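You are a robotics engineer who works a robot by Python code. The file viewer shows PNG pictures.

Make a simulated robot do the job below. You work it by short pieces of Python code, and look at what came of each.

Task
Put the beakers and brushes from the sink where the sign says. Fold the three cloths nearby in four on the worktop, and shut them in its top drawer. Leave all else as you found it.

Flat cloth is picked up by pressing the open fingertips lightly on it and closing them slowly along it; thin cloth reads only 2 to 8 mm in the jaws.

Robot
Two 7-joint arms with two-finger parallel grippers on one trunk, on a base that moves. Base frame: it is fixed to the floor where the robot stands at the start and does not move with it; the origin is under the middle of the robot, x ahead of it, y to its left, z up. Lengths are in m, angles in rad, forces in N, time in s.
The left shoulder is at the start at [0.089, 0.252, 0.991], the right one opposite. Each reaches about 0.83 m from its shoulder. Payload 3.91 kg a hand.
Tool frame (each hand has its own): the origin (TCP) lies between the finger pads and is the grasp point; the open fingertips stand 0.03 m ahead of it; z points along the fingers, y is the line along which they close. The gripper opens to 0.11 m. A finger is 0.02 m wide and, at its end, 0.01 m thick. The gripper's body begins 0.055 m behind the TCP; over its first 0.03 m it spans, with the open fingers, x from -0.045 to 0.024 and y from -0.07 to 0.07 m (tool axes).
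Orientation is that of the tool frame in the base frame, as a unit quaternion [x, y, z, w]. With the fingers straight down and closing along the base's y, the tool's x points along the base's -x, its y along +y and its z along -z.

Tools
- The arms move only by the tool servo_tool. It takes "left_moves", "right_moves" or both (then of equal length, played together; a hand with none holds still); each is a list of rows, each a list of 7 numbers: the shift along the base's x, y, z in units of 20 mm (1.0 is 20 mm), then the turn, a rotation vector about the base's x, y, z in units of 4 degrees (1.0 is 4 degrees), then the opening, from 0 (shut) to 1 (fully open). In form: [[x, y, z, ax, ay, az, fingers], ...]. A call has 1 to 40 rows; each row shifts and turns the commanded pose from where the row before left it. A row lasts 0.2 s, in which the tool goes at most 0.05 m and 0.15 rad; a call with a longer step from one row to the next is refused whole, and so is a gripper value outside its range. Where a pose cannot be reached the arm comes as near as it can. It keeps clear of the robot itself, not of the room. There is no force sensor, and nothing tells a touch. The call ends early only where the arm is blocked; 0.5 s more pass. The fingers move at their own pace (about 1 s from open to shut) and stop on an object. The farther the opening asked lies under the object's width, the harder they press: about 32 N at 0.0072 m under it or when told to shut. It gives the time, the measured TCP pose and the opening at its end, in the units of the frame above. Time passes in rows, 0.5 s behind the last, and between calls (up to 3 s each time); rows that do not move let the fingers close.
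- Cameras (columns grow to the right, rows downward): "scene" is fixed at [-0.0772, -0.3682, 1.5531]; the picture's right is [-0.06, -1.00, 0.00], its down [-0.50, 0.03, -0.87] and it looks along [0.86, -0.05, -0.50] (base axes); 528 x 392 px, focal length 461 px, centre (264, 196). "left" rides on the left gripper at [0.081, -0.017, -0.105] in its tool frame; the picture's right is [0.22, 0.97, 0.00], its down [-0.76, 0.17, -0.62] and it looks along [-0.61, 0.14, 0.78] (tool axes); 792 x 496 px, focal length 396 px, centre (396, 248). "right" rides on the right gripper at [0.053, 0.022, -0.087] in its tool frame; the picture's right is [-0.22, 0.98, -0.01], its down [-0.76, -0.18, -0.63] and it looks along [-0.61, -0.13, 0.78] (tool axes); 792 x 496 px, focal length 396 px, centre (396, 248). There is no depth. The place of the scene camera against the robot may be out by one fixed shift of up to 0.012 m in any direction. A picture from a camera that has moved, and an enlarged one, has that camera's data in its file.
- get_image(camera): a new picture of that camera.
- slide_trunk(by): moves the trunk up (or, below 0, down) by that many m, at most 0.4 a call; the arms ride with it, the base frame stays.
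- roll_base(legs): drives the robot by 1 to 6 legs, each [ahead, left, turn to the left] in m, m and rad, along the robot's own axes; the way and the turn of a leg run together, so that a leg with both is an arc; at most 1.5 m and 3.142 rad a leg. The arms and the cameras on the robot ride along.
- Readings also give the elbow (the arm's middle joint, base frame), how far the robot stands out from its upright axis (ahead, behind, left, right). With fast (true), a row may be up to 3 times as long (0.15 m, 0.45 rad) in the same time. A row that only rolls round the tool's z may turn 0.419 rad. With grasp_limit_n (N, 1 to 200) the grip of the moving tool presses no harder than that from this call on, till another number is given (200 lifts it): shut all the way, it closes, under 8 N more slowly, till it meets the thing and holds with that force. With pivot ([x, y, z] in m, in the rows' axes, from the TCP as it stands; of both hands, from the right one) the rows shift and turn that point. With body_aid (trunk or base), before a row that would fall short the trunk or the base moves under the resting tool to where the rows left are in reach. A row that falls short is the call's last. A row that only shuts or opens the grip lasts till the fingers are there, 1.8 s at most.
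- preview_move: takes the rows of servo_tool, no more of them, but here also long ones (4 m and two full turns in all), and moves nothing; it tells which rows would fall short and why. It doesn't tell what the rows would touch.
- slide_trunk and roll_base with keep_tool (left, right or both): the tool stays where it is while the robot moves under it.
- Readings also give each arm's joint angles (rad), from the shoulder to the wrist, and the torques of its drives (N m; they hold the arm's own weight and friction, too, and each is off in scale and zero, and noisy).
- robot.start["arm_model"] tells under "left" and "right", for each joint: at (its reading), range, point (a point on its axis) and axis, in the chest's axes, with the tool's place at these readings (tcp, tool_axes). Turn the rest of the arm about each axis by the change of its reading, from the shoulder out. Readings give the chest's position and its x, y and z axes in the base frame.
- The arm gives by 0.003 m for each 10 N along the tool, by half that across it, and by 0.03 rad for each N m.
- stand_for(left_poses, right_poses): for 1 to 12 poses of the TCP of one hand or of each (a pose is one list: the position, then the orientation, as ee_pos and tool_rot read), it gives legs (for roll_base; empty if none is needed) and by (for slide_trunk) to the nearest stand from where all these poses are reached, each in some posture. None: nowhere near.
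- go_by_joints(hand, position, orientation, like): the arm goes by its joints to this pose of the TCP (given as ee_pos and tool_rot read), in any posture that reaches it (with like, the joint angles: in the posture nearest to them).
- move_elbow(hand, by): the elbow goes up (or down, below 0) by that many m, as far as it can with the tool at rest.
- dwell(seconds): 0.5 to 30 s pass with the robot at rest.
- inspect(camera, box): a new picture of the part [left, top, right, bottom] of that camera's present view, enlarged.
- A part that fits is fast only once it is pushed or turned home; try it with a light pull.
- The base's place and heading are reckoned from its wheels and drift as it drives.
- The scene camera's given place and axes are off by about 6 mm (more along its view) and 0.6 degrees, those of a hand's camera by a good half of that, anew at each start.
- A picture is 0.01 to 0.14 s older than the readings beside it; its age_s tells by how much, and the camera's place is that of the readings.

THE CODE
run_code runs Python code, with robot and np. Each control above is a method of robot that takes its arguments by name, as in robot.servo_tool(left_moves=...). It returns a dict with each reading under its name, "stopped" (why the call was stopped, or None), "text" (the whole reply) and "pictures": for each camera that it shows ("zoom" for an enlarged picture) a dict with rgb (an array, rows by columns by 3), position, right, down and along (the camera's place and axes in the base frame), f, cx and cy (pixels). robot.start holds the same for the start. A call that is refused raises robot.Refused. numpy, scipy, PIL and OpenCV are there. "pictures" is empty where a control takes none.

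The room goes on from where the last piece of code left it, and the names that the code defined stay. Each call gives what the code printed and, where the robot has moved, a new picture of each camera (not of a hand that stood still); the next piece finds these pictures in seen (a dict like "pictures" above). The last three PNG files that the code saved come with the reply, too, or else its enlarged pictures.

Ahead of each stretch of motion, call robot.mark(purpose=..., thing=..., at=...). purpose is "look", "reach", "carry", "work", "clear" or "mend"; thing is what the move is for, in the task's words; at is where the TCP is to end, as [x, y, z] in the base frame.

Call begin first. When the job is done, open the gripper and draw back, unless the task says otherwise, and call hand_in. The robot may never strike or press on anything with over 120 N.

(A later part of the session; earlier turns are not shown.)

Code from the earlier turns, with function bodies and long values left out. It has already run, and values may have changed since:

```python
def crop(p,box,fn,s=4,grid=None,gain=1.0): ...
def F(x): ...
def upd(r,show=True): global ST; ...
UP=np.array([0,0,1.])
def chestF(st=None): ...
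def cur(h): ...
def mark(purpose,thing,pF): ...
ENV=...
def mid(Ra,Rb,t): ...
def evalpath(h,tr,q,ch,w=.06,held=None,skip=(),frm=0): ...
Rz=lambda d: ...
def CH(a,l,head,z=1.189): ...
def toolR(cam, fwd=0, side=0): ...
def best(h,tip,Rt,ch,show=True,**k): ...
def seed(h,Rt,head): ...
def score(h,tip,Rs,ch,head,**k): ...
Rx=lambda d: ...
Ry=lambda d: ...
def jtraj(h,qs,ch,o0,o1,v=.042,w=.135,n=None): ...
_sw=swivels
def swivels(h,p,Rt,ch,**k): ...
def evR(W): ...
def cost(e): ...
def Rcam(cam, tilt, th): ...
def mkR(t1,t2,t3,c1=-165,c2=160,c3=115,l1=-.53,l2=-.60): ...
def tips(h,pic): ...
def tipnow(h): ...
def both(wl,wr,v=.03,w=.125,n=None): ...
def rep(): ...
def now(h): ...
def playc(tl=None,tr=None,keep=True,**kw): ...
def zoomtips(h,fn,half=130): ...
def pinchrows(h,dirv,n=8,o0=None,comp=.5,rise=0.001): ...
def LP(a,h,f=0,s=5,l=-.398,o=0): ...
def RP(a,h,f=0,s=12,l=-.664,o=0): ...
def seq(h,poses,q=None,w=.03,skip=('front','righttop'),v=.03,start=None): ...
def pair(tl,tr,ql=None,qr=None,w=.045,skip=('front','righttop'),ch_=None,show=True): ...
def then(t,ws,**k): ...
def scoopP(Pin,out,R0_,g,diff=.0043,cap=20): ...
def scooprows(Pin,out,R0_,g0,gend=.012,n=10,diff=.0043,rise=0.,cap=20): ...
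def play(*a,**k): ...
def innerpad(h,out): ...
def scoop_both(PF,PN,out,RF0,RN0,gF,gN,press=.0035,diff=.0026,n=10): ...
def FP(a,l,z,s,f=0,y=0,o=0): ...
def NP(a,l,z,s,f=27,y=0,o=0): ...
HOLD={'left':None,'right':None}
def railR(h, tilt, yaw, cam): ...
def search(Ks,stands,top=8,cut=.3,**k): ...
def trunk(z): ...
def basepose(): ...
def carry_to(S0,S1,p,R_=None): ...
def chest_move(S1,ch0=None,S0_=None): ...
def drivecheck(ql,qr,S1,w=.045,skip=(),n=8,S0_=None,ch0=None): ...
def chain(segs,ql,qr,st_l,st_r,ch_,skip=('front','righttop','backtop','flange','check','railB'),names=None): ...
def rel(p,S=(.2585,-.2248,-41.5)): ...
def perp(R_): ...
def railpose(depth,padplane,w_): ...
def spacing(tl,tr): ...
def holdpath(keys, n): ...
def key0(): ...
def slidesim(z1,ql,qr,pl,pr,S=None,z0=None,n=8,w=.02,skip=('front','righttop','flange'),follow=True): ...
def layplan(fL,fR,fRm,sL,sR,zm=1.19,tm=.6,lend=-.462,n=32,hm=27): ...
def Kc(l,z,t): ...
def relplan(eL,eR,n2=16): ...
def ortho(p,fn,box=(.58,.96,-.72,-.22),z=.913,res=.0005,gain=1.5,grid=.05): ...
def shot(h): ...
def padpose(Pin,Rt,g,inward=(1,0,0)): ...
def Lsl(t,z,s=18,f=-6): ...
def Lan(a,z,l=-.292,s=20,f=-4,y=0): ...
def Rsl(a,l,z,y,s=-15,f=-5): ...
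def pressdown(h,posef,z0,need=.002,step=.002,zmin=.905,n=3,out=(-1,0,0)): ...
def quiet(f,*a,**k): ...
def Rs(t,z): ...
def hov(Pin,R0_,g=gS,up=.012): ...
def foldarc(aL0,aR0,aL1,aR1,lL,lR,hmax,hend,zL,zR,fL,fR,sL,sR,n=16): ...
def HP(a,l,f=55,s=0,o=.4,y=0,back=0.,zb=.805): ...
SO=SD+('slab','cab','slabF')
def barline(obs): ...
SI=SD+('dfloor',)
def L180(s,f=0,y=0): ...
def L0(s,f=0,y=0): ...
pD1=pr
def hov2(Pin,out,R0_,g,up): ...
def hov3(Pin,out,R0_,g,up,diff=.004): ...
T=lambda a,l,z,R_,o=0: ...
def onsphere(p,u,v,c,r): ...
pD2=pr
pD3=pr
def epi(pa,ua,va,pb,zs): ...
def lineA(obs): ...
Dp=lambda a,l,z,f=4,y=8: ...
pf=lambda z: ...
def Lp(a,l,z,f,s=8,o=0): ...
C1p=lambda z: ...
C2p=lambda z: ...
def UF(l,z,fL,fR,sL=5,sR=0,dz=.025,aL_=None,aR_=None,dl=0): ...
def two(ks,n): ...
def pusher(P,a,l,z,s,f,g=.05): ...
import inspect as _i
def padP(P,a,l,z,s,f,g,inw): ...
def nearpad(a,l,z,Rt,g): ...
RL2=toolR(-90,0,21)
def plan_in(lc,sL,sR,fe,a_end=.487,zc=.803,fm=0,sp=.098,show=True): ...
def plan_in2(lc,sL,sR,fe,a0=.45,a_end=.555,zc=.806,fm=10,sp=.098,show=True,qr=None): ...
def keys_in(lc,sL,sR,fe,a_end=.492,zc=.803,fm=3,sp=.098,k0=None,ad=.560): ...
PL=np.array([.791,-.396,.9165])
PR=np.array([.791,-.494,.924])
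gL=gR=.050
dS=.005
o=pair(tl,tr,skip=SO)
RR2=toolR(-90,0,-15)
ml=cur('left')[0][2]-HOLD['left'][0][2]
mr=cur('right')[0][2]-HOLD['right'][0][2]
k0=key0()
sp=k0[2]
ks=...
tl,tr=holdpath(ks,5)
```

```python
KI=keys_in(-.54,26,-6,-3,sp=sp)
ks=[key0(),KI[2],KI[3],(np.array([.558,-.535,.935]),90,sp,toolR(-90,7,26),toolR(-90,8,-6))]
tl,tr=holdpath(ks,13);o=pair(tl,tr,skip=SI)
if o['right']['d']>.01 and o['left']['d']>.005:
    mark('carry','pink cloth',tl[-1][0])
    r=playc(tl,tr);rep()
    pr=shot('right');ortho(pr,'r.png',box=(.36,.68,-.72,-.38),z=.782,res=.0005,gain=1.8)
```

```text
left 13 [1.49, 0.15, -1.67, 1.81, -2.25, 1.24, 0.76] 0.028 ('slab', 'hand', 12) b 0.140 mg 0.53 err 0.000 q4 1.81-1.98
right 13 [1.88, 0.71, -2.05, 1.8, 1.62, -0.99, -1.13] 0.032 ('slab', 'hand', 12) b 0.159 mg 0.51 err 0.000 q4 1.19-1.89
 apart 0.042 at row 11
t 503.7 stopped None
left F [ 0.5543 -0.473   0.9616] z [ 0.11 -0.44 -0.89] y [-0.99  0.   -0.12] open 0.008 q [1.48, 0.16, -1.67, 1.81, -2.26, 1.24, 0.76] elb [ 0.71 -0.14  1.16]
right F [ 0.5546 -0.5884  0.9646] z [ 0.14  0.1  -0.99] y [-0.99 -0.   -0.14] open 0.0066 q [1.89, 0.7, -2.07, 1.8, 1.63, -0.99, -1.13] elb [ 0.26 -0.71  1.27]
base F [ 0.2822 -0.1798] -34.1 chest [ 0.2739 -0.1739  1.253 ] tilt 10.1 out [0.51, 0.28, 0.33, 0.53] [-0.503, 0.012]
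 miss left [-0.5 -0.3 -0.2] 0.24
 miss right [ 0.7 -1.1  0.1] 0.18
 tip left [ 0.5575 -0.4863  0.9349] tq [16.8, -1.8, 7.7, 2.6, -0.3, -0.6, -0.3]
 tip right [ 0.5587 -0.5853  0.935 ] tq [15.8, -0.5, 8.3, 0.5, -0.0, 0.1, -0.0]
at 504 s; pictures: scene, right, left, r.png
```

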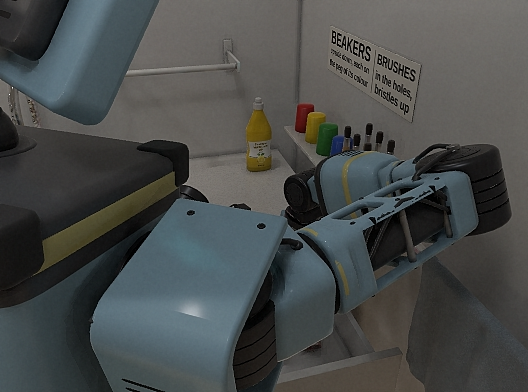

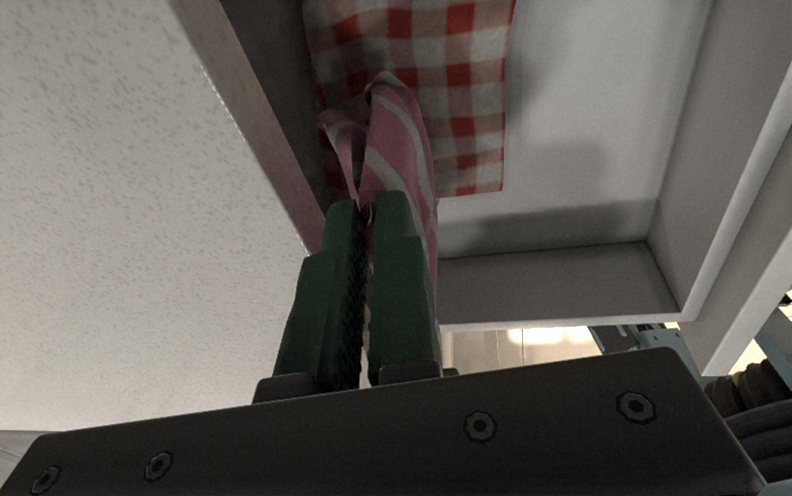

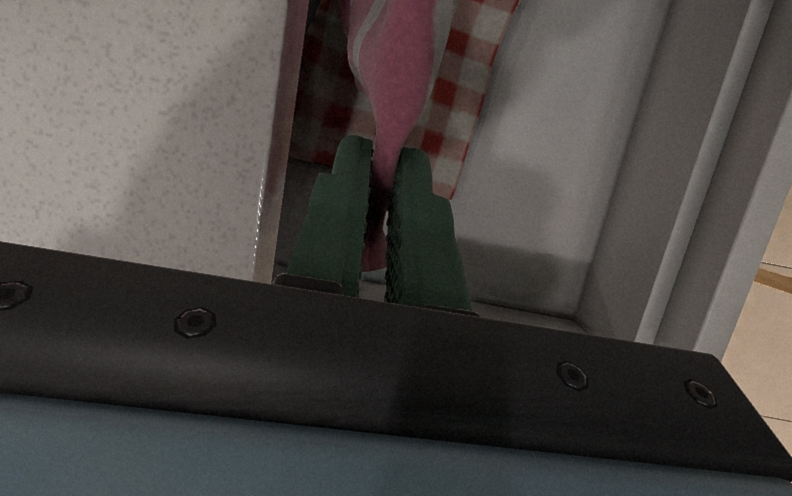

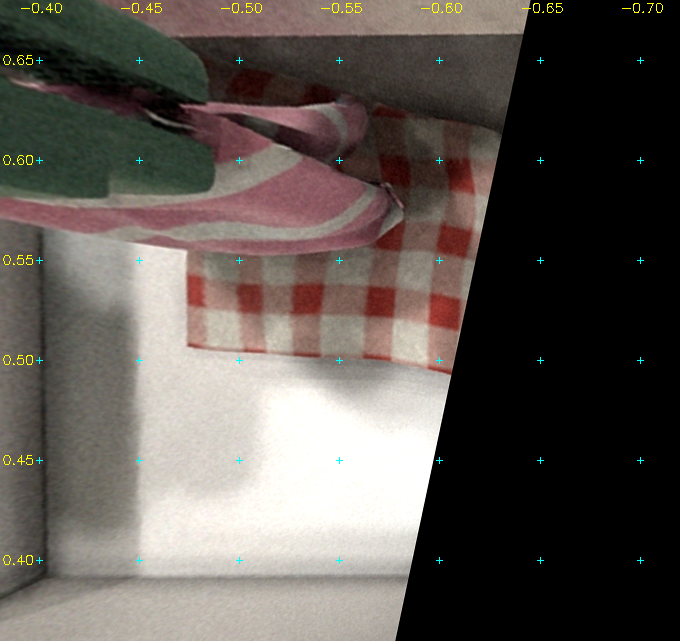

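```python
def kk(a,z,f,lc=-.54,sL=26,sR=-6): return (np.array([a,lc,z]),90,sp,toolR(-90,f,sL),toolR(-90,f,sR))
ks=[key0(),kk(.557,.917,6,-.538),kk(.533,.887,4),kk(.497,.843,-1),kk(.466,.803,-6)]
tl,tr=holdpath(ks,11)
tl=[(p-UP*.003*(i+1)/11,R_,o_) for i,(p,R_,o_) in enumerate(tl)];tr=[(p+UP*.003*(i+1)/11,R_,o_) for i,(p,R_,o_) in enumerate(tr)]
o=pair(tl,tr,skip=SI)
def farpad(a,l,z,Rt,g): return (padpose([a,l,z],Rt,g,(1,0,0)),Rt,g/.11)
t2=then(tl,[farpad(.469,-.491,.801,toolR(-90,-8,26),.0275),farpad(.447,-.491,.804,toolR(-90,-12,26),.0275),farpad(.45,-.491,.85,toolR(-90,-10,26),.0275)],n=6)
t3=then(tr,[farpad(.469,-.589,.807,toolR(-90,-8,-6),.0275),farpad(.447,-.589,.81,toolR(-90,-12,-6),.0275),farpad(.45,-.589,.855,toolR(-90,-10,-6),.0275)],n=6)
o2=pair(t2,t3,o['left']['q'],o['right']['q'],skip=SI)
if o['right']['d']>.008 and o['left']['d']>.005:
    r=playc(tl,tr);rep()
    pr=shot('right');ortho(pr,'r.png',box=(.36,.68,-.72,-.38),z=.788,res=.0005,gain=1.8)
```

```text
left 11 [1.19, 0.04, -1.77, 1.59, -2.39, 0.98, 0.8] 0.014 ('dL', 'hand', 10) b 0.118 mg 0.44 err 0.000 q4 1.59-1.78
right 11 [1.69, 0.69, -2.21, 1.72, 1.57, -0.96, -1.15] 0.018 ('slab', 'hand', 1) b 0.217 mg 0.35 err 0.000 q4 1.72-1.77
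 apart 0.039 at row 10
left 6 [1.24, 0.03, -1.71, 1.71, -2.31, 1.06, 0.85] 0.015 ('dL', 'hand', 0) b 0.115 mg 0.43 err 0.000 q4 1.59-1.71
right 6 [1.81, 0.77, -2.22, 1.87, 1.63, -1.09, -1.13] 0.024 ('towel', 'fore', 1) b 0.221 mg 0.33 err 0.000 q4 1.74-1.87
 apart 0.039 at row 1
t 508.7 stopped None
left F [ 0.4686 -0.4774  0.8266] z [-0.09 -0.44 -0.89] y [-0.99  0.    0.1 ] open 0.0078 q [1.19, 0.04, -1.77, 1.59, -2.39, 0.98, 0.8] elb [ 0.65 -0.15  1.07]
right F [ 0.4694 -0.5927  0.8357] z [-0.1   0.1  -0.99] y [-0.99 -0.    0.1 ] open 0.0066 q [1.65, 0.7, -2.16, 1.72, 1.54, -1.0, -1.15] elb [ 0.26 -0.71  1.21]
base F [ 0.2821 -0.1798] -34.1 chest [ 0.2735 -0.1735  1.2535] tilt 9.9 out [0.47, 0.28, 0.31, 0.53] [-0.503, 0.012]
 miss left [-0.2  0.3 -0.2] 0.21
 miss right [ 0.2 -0.4  0. ] 0.3
 tip left [ 0.4658 -0.4907  0.7998] tq [14.9, -4.8, 6.5, 4.5, -0.0, -0.6, -0.3]
 tip right [ 0.4663 -0.5897  0.806 ] tq [14.6, -0.3, 7.0, 1.1, 0.1, -0.0, -0.0]
at 509 s; pictures: scene, right, left, r.png
```

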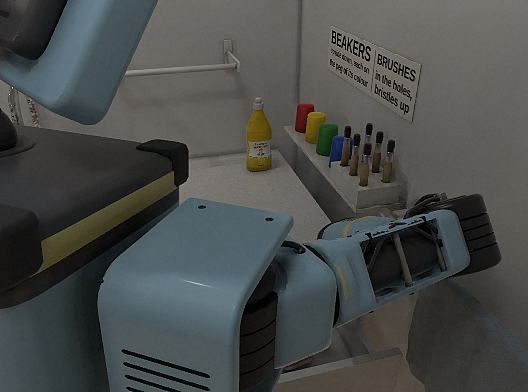

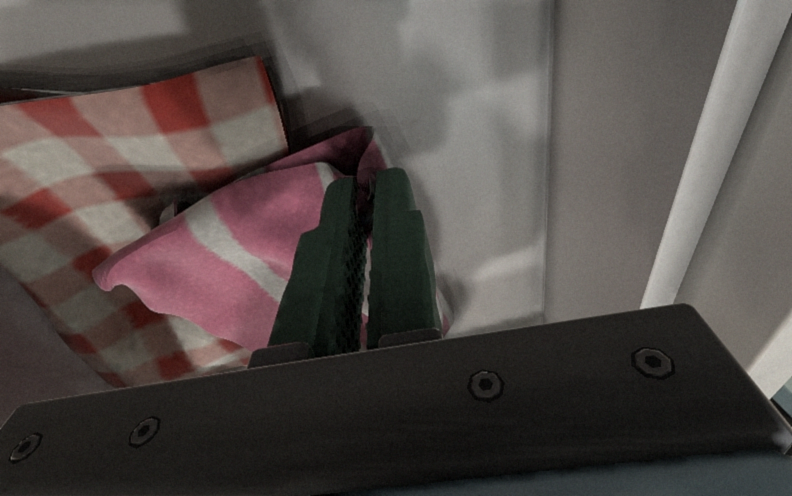

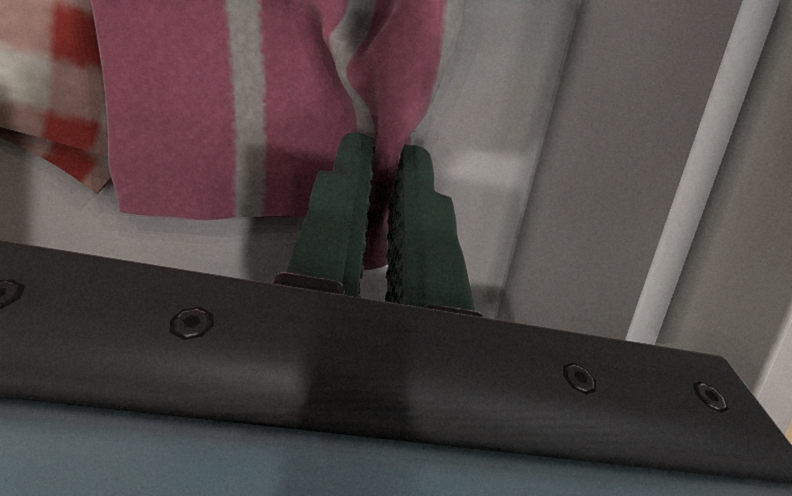

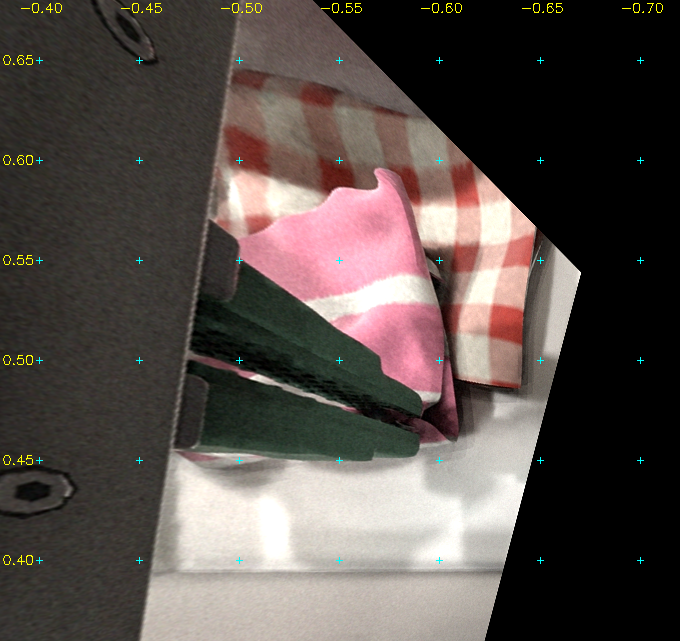

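```python
tl,tr=both([T(.455,-.491,.794,toolR(-90,-9,26))],[T(.455,-.589,.799,toolR(-90,-9,-6))],n=2)
tl+=then(tl,[farpad(.458,-.491,.794,toolR(-90,-10,26),.022)],n=3);tr+=then(tr,[farpad(.458,-.589,.799,toolR(-90,-10,-6),.022)],n=3)
tl+=then(tl,[farpad(.438,-.491,.798,toolR(-90,-14,26),.022),farpad(.440,-.491,.83,toolR(-90,-12,26),.022),T(.46,-.48,.91,toolR(-90,-4,25),.25)],n=7)
tr+=then(tr,[farpad(.438,-.589,.803,toolR(-90,-14,-6),.022),farpad(.440,-.589,.835,toolR(-90,-12,-6),.022),T(.465,-.585,.915,toolR(-90,-4,-6),.25)],n=7)
o=pair(tl,tr,skip=SI);o_=pair(tl,tr,skip=SI+('dL','towel','railR'))
if o['right']['d']>.006 and o['left']['d']>.006:
    mark('clear','pink cloth',tl[-1][0])
    r=playc(tl,tr);rep()
    pr=shot('right');ortho(pr,'r.png',box=(.36,.68,-.72,-.38),z=.788,res=.0005,gain=1.8)
    pl=shot('left');ortho(pl,'l.png',box=(.36,.68,-.72,-.38),z=.783,res=.0005,gain=1.8)
```

```text
left 12 [1.36, 0.05, -1.67, 1.84, -2.26, 1.22, 0.89] 0.012 ('dL', 'hand', 1) b 0.112 mg 0.43 err 0.000 q4 1.56-1.84
right 12 [1.87, 0.83, -2.1, 1.94, 1.63, -1.15, -1.11] 0.021 ('towel', 'fore', 5) b 0.212 mg 0.38 err 0.000 q4 1.70-1.94
 apart 0.039 at row 7
left 12 [1.36, 0.05, -1.67, 1.84, -2.26, 1.22, 0.89] 0.021 ('dfront', 'hand', 5) b 0.112 mg 0.43 err 0.000 q4 1.56-1.84
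right 12 [1.87, 0.83, -2.1, 1.94, 1.63, -1.15, -1.11] 0.023 ('dfront', 'hand', 6) b 0.212 mg 0.38 err 0.000 q4 1.70-1.94
 apart 0.039 at row 7
t 511.9 stopped None
left F [ 0.4626 -0.4675  0.9367] z [-0.07 -0.42 -0.9 ] y [-1.    0.    0.08] open 0.0274 q [1.36, 0.06, -1.66, 1.83, -2.26, 1.22, 0.89] elb [ 0.68 -0.16  1.12]
right F [ 0.4682 -0.5883  0.9452] z [-0.07  0.1  -0.99] y [-1.   -0.01  0.07] open 0.0272 q [1.82, 0.84, -2.03, 1.94, 1.6, -1.19, -1.11] elb [ 0.22 -0.72  1.25]
base F [ 0.2821 -0.1798] -34.1 chest [ 0.2737 -0.1737  1.2533] tilt 10.0 out [0.46, 0.28, 0.31, 0.56] [-0.503, 0.012]
 miss left [ 0.7 -0.2 -0.4] 0.39
 miss right [ 1.2 -0.2  0.4] 0.4
 tip left [ 0.4605 -0.4802  0.9096] tq [15.0, -4.0, 6.8, 3.1, -0.1, -0.6, -0.4]
 tip right [ 0.4661 -0.5853  0.9154] tq [13.5, -1.0, 7.9, 1.2, -0.0, 0.0, -0.0]
at 512 s; pictures: scene, right, left, r.png, l.png
```

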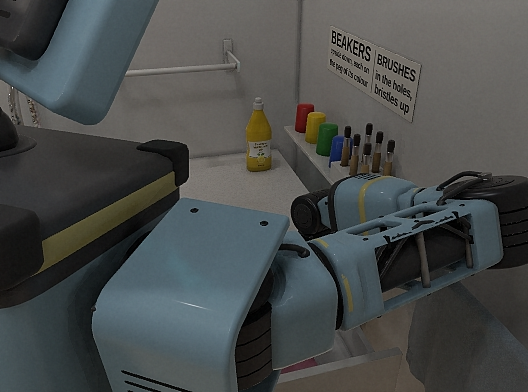

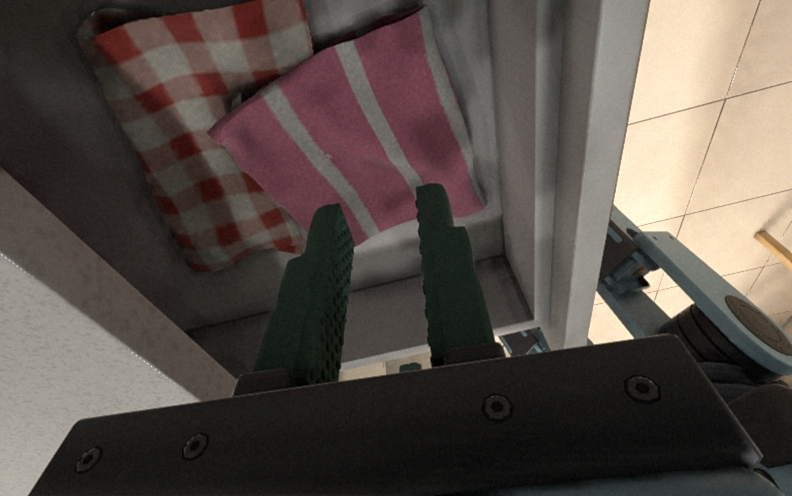

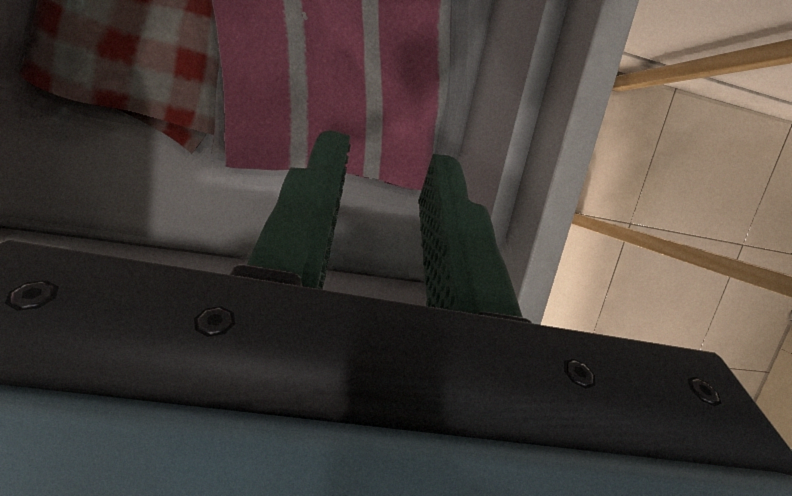

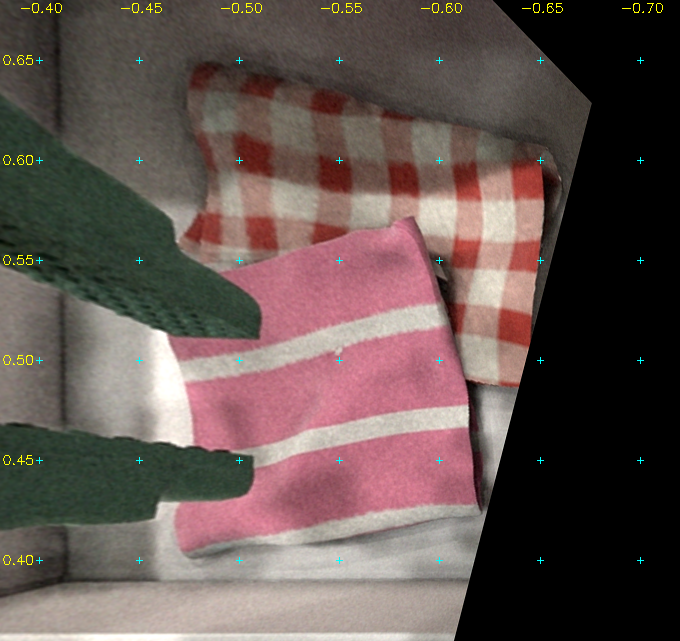

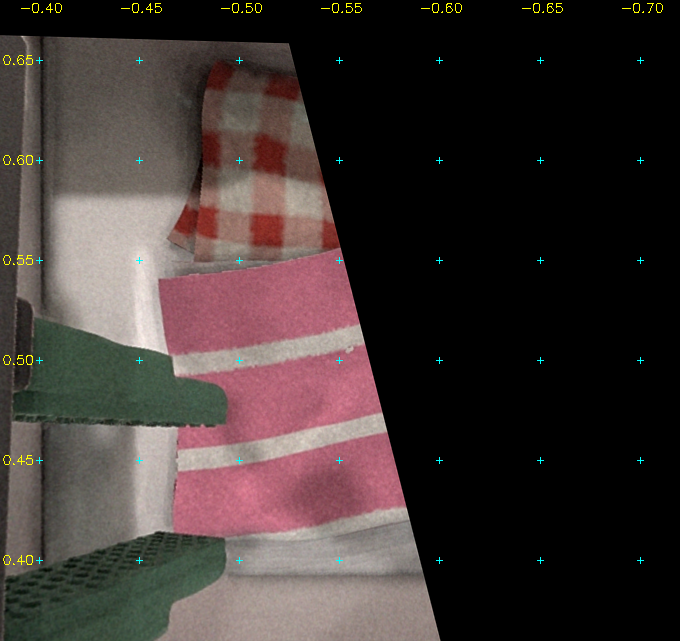

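```python
z1=robot.inspect(camera='left',box=[0,0,320,200])['pictures']['zoom'];crop(z1,(0,0,z1['rgb'].shape[1],z1['rgb'].shape[0]),'zl.png',1,50,2.6)
z2=robot.inspect(camera='right',box=[60,0,500,290])['pictures']['zoom'];crop(z2,(0,0,z2['rgb'].shape[1],z2['rgb'].shape[0]),'zr.png',1,50,2.3)
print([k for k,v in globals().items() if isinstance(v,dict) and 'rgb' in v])
```

```text
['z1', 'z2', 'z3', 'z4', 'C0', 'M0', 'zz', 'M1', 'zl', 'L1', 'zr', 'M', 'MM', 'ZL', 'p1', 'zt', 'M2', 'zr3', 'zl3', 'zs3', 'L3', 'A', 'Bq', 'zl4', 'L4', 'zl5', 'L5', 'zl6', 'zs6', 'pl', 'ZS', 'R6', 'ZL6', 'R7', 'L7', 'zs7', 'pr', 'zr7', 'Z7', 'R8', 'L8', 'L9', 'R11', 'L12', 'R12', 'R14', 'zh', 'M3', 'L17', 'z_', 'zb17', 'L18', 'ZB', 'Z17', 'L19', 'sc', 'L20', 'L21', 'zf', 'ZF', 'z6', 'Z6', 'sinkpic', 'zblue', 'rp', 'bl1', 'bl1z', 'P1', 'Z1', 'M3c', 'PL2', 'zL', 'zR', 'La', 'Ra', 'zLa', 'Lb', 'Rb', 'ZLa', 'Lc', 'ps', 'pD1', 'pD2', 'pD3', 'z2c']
at 512 s; pictures: zl.png, zr.png
```

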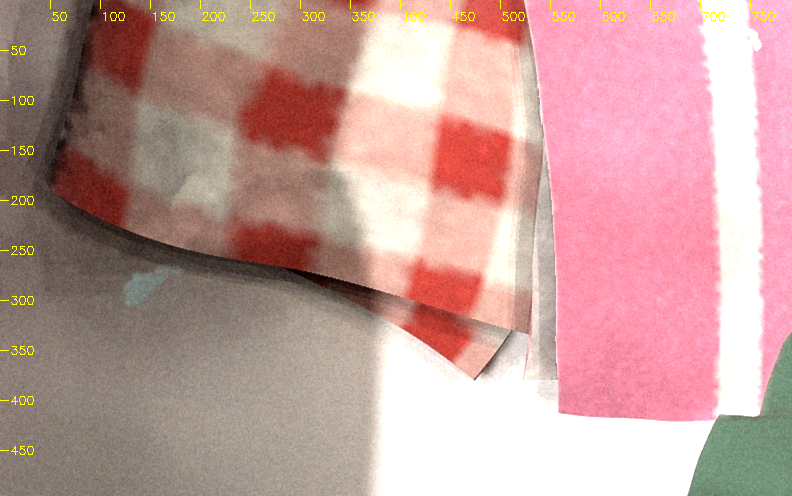

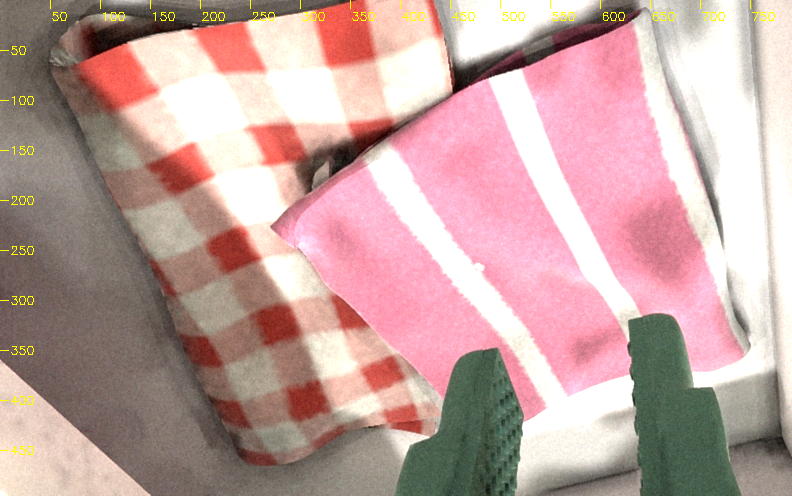

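```python
for i,p in enumerate((pD1,pD2,pD3)):ortho(p,'d%d.png'%i,box=(.42,.70,-.70,-.42),z=.784,res=.0004,gain=1.8)
```

```text
at 512 s; pictures: d0.png, d1.png, d2.png
```

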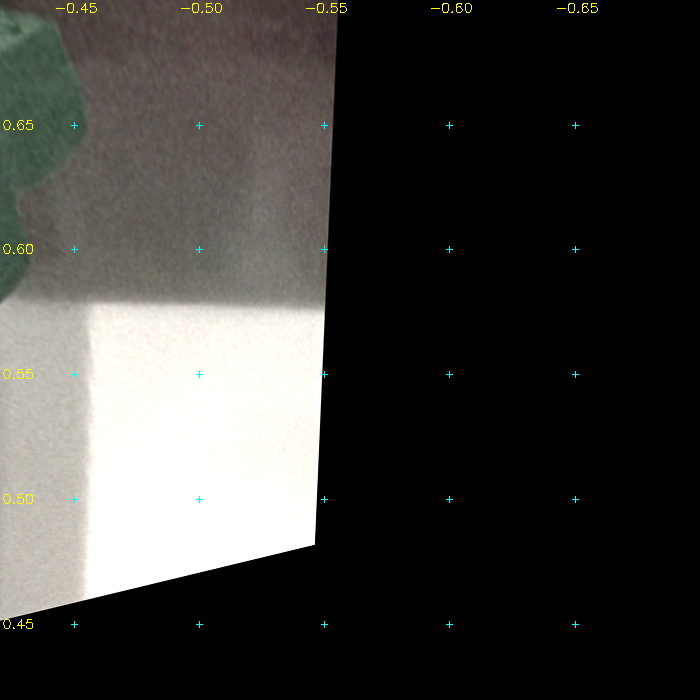

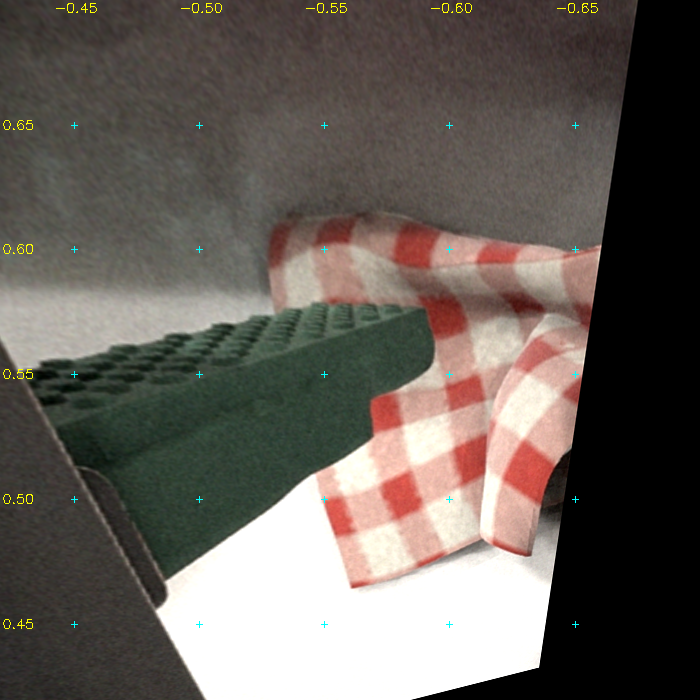

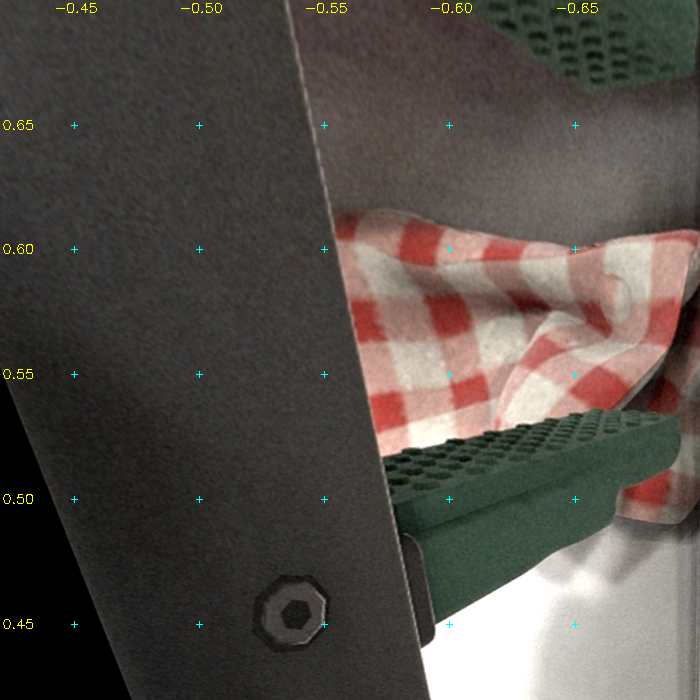

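```python
print({k:v for k,v in ENV.items()})
for n in('zblue','bl1','bl1z'):
    p=globals()[n];print(n,F(np.array(p['position'])));crop(p,(0,0,p['rgb'].shape[1],p['rgb'].shape[0]),n+'.png',1,50,1.5)
```

```text
{'front': ('b', [0.6, 0.73, -0.765, 0.25, 0, 0.912]), 'backtop': ('b', [1.09, 1.23, -0.765, 0.25, 0, 0.914]), 'righttop': ('b', [0.6, 1.23, -0.765, -0.258, 0, 0.914]), 'lefttop': ('b', [0.6, 1.23, 0.133, 0.25, 0, 0.914]), 'floor': ('b', [0.6, 1.2, -0.3, 0.2, 0, 0.738]), 'wallB': ('b', [1.225, 2, -2, 2, 0, 3]), 'wallR': ('b', [-2, 2, -2, -0.83, 0, 3]), 'shelf': ('b', [0.555, 1.025, -0.835, -0.724, 1.06, 1.07]), 'block': ('b', [0.56, 0.7, -0.825, -0.727, 1.07, 1.11]), 'railR': ('b', [0, 0.53, -0.835, -0.755, 1.06, 1.09]), 'towel': ('b', [0.13, 0.39, -0.8, -0.752, 0.83, 1.09]), 'railB': ('b', [1.06, 1.22, -0.61, -0.28, 1.22, 1.26]), 'bottle': ('y', [1.1, -0.667, 0.035, 0.91, 1.125]), 'tap1': ('c', [(0.953, -0.062, 1.125), (0.953, -0.062, 1.19), 0.017]), 'tap2': ('c', [(0.953, -0.062, 1.19), (0.99, -0.062, 1.25), 0.016]), 'tap3': ('c', [(0.99, -0.062, 1.25), (1.09, -0.062, 1.27), 0.016]), 'tap4': ('c', [(1.147, -0.062, 0.91), (1.147, -0.062, 1.2), 0.025]), 'tap5': ('c', [(1.145, -0.128, 0.95), (1.145, -0.128, 1.08), 0.02]), 'peg_red': ('y', [0.979, -0.772, 0.025, 1.07, 1.143]), 'peg_yellow': ('y', [0.9005, -0.772, 0.025, 1.07, 1.143]), 'peg_green': ('y', [0.8215, -0.773, 0.025, 1.07, 1.143]), 'peg_blue': ('y', [0.741, -0.77, 0.025, 1.07, 1.143]), 'brush_Bf': ('y', [np.float64(0.6802999730632644), np.float64(-0.8012526737011695), 0.009, 1.1, 1.21]), 'brush_Bm': ('y', [np.float64(0.633796469758209), np.float64(-0.8007216356377651), 0.009, 1.1, 1.2]), 'brush_Ff': ('y', [np.float64(0.6799999999999999), np.float64(-0.7507), 0.009, 1.1, 1.2]), 'brush_Bn': ('y', [np.float64(0.5870719147428346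), np.float64(-0.803816806294725), 0.009, 1.1, 1.2]), 'brush_Fm': ('y', [np.float64(0.6324769849871807), np.float64(-0.7532689878963916), 0.009, 1.1, 1.2]), 'brush_Fn': ('y', [np.float64(0.5855222037776521), np.float64(-0.7536264938039803), 0.009, 1.1, 1.2]), 'table2': ('b', [-0.9, -0.2, -0.83, -0.38, 0, 0.85]), 'flange': ('b', [0.68, 1.2, -0.302, -0.258, 0, 0.917]), 'slab': ('b', [0.603, 1.23, -0.765, -0.258, 0.868, 0.912]), 'cab': ('b', [0.644, 1.23, -0.765, 0.25, 0, 0.87]), 'slabF': ('b', [0.603, 0.73, -0.765, 0.25, 0.868, 0.912]), 'dfront': ('b', [0.352, 0.374, -0.755, -0.345, 0.73, 0.875]), 'dL': ('b', [0.36, 0.64, -0.4, -0.38, 0.74, 0.85]), 'dR': ('b', [0.36, 0.64, -0.72, -0.702, 0.74, 0.845]), 'dfloor': ('b', [0.36, 0.64, -0.738, -0.36, 0.73, 0.77])}
zblue [ 0.6229 -0.6341  1.1989]
bl1 [ 0.6823 -0.5307  1.2473]
bl1z [ 0.6823 -0.5307  1.2473]
at 512 s; pictures: zblue.png, bl1.png, bl1z.png
```

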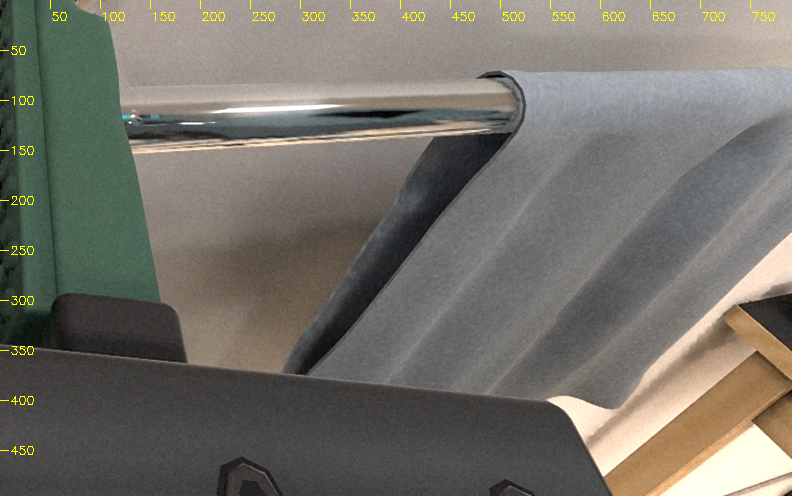

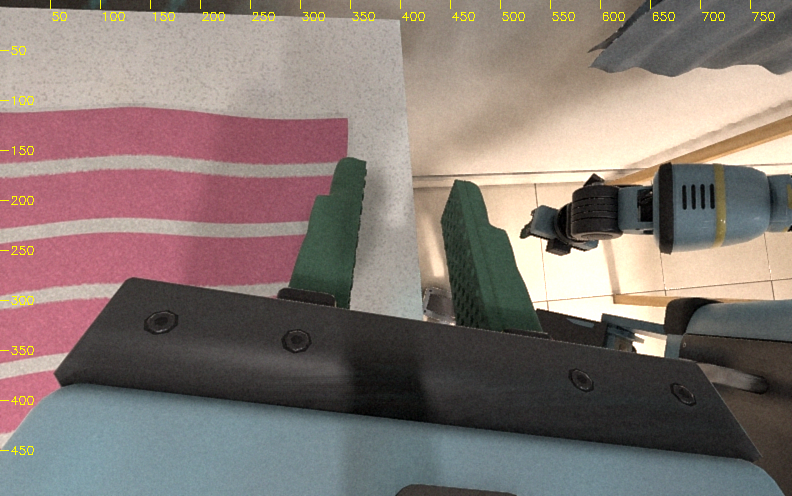

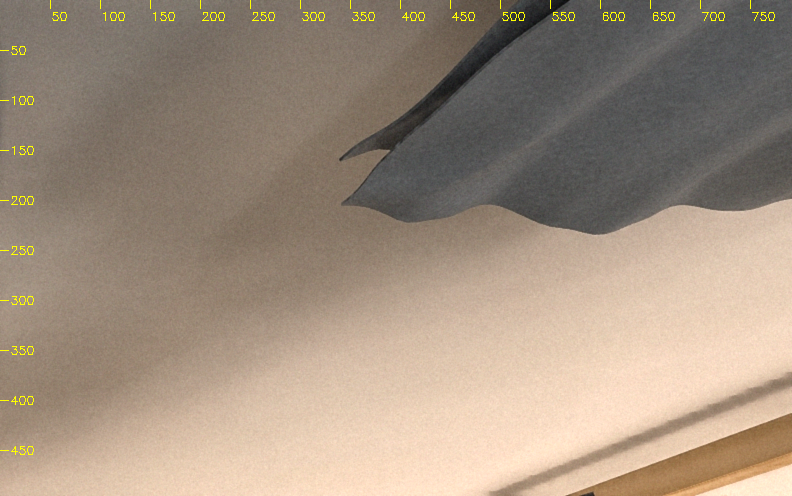

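```python
SBk=('towel','railR','front','righttop','flange')
for S in((.22,-.17,-75,1.253),(.24,-.19,-65,1.253),(.26,-.19,-55,1.253),(.282,-.18,-34,1.253)):
    ch_=CH(*S);print(S)
    for s in(30,45):
        for fL,fR in((0,0),(0,-15),(15,0)):
            print(' s',s,fL,fR)
            for h,P,a,f in(('left',FP,.362,fL),('right',NP,.165,fR)):
                t,Rt,_=P(a,-.773,1.075,s,f);best(h,t+Rt[:,2]*.018,Rt,ch_,skip=SBk,w=.04)
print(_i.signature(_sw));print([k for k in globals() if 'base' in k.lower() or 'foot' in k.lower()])
```

```text
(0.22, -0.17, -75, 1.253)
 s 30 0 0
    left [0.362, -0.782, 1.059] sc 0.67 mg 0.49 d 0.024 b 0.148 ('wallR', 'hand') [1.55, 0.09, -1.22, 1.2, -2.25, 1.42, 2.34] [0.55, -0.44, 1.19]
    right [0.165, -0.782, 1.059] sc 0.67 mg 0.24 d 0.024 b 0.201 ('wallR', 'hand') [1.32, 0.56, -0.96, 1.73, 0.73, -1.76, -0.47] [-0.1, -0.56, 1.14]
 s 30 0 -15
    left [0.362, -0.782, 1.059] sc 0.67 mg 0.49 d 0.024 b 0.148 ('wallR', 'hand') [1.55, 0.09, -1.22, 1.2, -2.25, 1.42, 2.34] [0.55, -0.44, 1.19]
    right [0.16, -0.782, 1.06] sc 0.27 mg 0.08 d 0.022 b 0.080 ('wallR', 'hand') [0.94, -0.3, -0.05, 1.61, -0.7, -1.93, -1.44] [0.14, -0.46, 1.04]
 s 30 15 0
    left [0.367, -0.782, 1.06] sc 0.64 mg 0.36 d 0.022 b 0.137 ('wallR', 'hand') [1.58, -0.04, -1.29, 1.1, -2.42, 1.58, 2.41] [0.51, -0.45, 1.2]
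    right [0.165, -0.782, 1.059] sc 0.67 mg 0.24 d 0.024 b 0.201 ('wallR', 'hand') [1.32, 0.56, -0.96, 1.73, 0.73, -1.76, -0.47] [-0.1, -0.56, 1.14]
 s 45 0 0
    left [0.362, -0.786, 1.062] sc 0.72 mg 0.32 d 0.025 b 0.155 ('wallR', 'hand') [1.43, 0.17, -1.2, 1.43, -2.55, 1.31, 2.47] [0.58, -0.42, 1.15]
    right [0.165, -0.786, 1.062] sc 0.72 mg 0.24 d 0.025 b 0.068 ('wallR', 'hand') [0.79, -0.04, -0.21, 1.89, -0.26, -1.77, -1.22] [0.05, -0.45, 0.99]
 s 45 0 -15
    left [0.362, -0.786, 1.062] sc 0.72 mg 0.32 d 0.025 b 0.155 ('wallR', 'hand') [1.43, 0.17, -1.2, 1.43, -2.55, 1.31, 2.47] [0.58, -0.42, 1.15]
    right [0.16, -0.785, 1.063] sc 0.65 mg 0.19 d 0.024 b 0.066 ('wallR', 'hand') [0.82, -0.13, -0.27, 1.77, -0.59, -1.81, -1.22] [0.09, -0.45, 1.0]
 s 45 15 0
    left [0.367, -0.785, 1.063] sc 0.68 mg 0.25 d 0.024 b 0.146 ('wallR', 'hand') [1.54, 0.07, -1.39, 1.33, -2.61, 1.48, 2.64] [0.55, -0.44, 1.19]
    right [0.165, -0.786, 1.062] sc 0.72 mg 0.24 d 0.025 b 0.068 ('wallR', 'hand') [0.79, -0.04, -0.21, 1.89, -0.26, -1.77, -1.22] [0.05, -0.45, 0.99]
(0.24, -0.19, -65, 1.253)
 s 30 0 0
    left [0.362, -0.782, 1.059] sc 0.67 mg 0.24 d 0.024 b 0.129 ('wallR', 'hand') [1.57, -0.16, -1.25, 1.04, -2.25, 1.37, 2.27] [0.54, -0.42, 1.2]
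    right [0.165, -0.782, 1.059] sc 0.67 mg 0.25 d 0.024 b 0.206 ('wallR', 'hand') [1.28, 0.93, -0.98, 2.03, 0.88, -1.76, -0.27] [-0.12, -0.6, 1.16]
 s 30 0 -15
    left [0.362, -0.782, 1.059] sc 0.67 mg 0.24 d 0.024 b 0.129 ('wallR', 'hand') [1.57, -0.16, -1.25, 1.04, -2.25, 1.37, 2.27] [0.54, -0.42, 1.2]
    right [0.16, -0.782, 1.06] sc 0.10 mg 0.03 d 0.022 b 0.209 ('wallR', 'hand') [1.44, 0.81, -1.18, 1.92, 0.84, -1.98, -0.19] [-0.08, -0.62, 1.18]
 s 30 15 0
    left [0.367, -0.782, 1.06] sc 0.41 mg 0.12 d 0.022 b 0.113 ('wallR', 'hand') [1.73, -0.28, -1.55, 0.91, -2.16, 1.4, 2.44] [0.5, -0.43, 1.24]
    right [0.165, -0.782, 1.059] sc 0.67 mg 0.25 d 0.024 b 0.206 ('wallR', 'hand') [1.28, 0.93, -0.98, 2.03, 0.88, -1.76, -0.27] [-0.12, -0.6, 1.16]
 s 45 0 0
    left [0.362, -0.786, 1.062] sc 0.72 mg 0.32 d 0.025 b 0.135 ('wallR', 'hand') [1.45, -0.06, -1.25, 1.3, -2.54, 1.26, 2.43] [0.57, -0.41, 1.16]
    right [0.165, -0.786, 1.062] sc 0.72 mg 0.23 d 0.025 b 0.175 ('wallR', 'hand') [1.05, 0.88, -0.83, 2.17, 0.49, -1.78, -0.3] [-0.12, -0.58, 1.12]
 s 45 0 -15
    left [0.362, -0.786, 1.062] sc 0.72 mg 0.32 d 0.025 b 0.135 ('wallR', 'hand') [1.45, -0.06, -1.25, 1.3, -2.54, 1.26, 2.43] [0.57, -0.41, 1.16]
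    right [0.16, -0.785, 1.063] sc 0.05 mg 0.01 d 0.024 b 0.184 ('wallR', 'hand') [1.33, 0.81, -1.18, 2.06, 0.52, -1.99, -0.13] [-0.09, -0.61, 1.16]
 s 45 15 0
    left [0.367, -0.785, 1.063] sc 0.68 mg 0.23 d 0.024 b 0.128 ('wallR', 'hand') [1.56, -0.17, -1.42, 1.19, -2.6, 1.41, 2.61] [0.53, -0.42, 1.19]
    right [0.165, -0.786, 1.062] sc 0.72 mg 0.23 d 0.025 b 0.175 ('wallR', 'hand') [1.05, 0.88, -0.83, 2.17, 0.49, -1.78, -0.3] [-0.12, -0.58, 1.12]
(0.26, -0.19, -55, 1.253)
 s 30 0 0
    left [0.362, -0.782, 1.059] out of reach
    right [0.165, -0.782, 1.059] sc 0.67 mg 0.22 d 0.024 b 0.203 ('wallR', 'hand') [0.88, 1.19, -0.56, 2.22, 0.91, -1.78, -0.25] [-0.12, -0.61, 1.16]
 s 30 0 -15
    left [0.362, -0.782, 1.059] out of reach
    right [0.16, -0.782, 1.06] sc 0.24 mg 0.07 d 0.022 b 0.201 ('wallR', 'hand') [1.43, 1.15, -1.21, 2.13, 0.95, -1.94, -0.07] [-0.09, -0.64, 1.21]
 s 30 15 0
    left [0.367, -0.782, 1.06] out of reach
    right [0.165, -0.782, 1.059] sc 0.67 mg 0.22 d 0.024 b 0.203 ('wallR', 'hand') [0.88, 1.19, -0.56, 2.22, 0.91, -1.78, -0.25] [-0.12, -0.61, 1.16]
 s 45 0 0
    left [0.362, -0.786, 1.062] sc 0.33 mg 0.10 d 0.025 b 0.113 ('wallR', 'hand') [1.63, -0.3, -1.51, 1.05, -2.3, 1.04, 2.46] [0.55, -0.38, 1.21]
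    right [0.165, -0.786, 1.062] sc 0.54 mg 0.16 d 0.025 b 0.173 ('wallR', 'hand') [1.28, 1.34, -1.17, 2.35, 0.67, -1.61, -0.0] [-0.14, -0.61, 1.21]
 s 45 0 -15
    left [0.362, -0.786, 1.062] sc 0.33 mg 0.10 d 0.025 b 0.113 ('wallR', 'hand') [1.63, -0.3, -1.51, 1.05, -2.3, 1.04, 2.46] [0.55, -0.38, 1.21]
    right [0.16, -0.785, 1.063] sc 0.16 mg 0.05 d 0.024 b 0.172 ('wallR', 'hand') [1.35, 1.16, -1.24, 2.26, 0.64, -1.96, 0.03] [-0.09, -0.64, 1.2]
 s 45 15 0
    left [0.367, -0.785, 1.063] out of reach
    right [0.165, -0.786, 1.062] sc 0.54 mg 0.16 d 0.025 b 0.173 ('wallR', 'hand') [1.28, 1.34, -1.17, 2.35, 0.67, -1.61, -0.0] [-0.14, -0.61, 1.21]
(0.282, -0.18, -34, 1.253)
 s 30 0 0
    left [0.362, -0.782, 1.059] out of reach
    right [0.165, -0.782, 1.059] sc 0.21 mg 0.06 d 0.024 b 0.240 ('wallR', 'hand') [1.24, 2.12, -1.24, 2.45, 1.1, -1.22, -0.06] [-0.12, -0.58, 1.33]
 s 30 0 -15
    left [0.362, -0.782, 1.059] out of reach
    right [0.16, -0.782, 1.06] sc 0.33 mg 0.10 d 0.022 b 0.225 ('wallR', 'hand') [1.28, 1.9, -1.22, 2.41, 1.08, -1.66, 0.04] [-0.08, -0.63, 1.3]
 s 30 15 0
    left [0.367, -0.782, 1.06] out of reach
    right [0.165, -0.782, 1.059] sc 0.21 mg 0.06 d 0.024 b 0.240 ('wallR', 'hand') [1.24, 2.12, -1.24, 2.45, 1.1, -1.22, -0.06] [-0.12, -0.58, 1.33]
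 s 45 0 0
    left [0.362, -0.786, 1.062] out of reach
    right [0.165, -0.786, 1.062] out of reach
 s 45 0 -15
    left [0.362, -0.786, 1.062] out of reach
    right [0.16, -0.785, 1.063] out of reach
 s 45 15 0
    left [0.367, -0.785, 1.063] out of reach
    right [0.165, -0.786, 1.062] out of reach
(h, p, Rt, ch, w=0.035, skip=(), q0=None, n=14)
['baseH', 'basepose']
at 512 s; pictures: none, as the robot has not moved
```

```python
SBL=(.22,-.17,-75);SB2=basepose()
def toS2(t,Rt,o): p,R_=carry_to(SBL,SB2,t,Rt);return (p,R_,o)
gB=.034
preL=FP(.362,-.665,1.125,30,0,0,gB/.11);preR=NP(.165,-.665,1.125,30,0,0,gB/.11)
pL2=toS2(*preL);pR2=toS2(*preR);print(pL2[0],pR2[0])
Rm=toolR(-90,22,-10)
def corner(Rt):  # offset from tip centre to the lowest corner of the shut fingers
    c=[Rt@np.array([sx*.01,sy*.0105,0]) for sx in(-1,1) for sy in(-1,1)];return min(c,key=lambda v:v[2])
cm=corner(Rm);print(cm)
def MC(a,l,z,Rt=Rm): return (np.array([a,l,z])-corner(Rt),Rt,0)
Ls=now('left')[1]
tl,tr=both([(np.array([.51,-.42,1.0]),mid(Ls,pL2[1],.15),.28),(np.array([.60,-.40,1.09]),mid(Ls,pL2[1],.55),.3),pL2],[T(.48,-.575,.918,toolR(-90,2,-7),.15),T(.51,-.53,.90,toolR(-90,12,-9),.05),T(.545,-.48,.85,toolR(-90,20,-10),0),MC(.563,-.471,.800)],n=20)
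o=pair(tl,tr,skip=SI)
t2=then(tr,[MC(.563,-.471,.770),MC(.557,-.456,.770),MC(.518,-.455,.770),MC(.518,-.455,.80)],n=10)
pair(None,t2,qr=o['right']['q'],skip=SI)
```

```text
[ 0.71359174 -0.46087628  1.125     ] [ 0.5647179  -0.58989404  1.125     ]
[-0.00908493 -0.00984808 -0.00554341]
left 20 [1.49, 0.23, -1.06, 1.74, -2.25, 1.78, 2.54] 0.080 ('dfront', 'hand', 0) b 0.099 mg 0.23 err 0.000 q4 1.74-2.23
right 20 [1.45, 0.58, -1.98, 1.85, 0.9, -0.74, -0.63] 0.009 ('slab', 'hand', 19) b 0.172 mg 0.46 err 0.000 q4 1.85-2.05
 apart 0.061 at row 0
left 10 [1.36, 0.05, -1.67, 1.84, -2.26, 1.22, 0.89] 0.064 ('dfront', 'hand', 0) b 0.117 mg 0.46 err 0.000 q4 1.84-1.84
right 10 [1.4, 0.66, -1.98, 2.01, 0.74, -0.8, -0.52] 0.004 ('towel', 'elbow', 6) b 0.147 mg 0.50 err 0.000 q4 1.79-2.01
 apart -0.028 at row 4
at 512 s; pictures: none, as the robot has not moved
```

```python
Rm=toolR(-90,24,-10)
tl,tr=both([(np.array([.51,-.42,1.0]),mid(Ls,pL2[1],.15),.28),(np.array([.60,-.40,1.09]),mid(Ls,pL2[1],.55),.3),pL2],[T(.48,-.575,.918,toolR(-90,2,-7),.15),T(.51,-.53,.90,toolR(-90,12,-9),.05),T(.545,-.48,.85,toolR(-90,21,-10),0),MC(.561,-.469,.803,Rm)],n=20)
o=pair(tl,tr,skip=SI)
t2=then(tr,[MC(.563,-.471,.770,Rm),MC(.557,-.456,.770,toolR(-90,22,-10)),MC(.518,-.455,.770,toolR(-90,10,-10)),MC(.518,-.455,.80,toolR(-90,8,-10))],n=10)
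e=evalpath('right',t2,o['right']['q'],chestF(),w=.02,skip=SI);print(e['d'],e['wl'])
if o['right']['d']>.006 and o['dd']>.03:
    mark('mend','checked cloth corner',tr[-1][0])
    r=playc(tl,tr);rep()
    pr=shot('right');ortho(pr,'r.png',box=(.48,.68,-.58,-.40),z=.775,res=.00025,gain=2.2,grid=.025);zr=zoomtips('right','zr.png',150)
```

```text
left 20 [1.49, 0.23, -1.06, 1.74, -2.25, 1.78, 2.54] 0.080 ('dfront', 'hand', 0) b 0.099 mg 0.23 err 0.000 q4 1.74-2.23
right 20 [1.44, 0.6, -1.97, 1.89, 0.83, -0.73, -0.59] 0.014 ('slab', 'hand', 19) b 0.170 mg 0.46 err 0.000 q4 1.89-2.05
 apart 0.061 at row 0
0.012377036034004973 ('slab', 'hand', 1)
t 516.4 stopped None
left F [ 0.7045 -0.4499  1.1508] z [ 0.33 -0.38 -0.87] y [ 0.57 -0.65  0.5 ] open 0.0334 q [1.49, 0.23, -1.06, 1.74, -2.25, 1.78, 2.54] elb [ 0.73 -0.11  1.18]
right F [ 0.5588 -0.4641  0.8358] z [ 0.4   0.17 -0.9 ] y [-0.91 -0.   -0.41] open 0.0 q [1.44, 0.6, -1.98, 1.88, 0.82, -0.74, -0.58] elb [ 0.28 -0.68  1.15]
base F [ 0.2821 -0.1798] -34.1 chest [ 0.2738 -0.1737  1.2532] tilt 10.0 out [0.54, 0.28, 0.37, 0.49] [-0.503, 0.012]
 miss left [ 0.8 -0.4 -0.2] 0.19
 miss right [ 0.9  0.3 -0. ] 0.27
 tip left [ 0.7143 -0.4614  1.1248] tq [18.2, -0.7, 7.0, 2.0, -0.3, -0.7, -0.4]
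 tip right [ 0.5708 -0.459   0.8088] tq [14.2, 1.0, 7.5, 3.8, -0.3, 0.4, -0.0]
at 516 s; pictures: scene, right, left, r.png, zr.png
```

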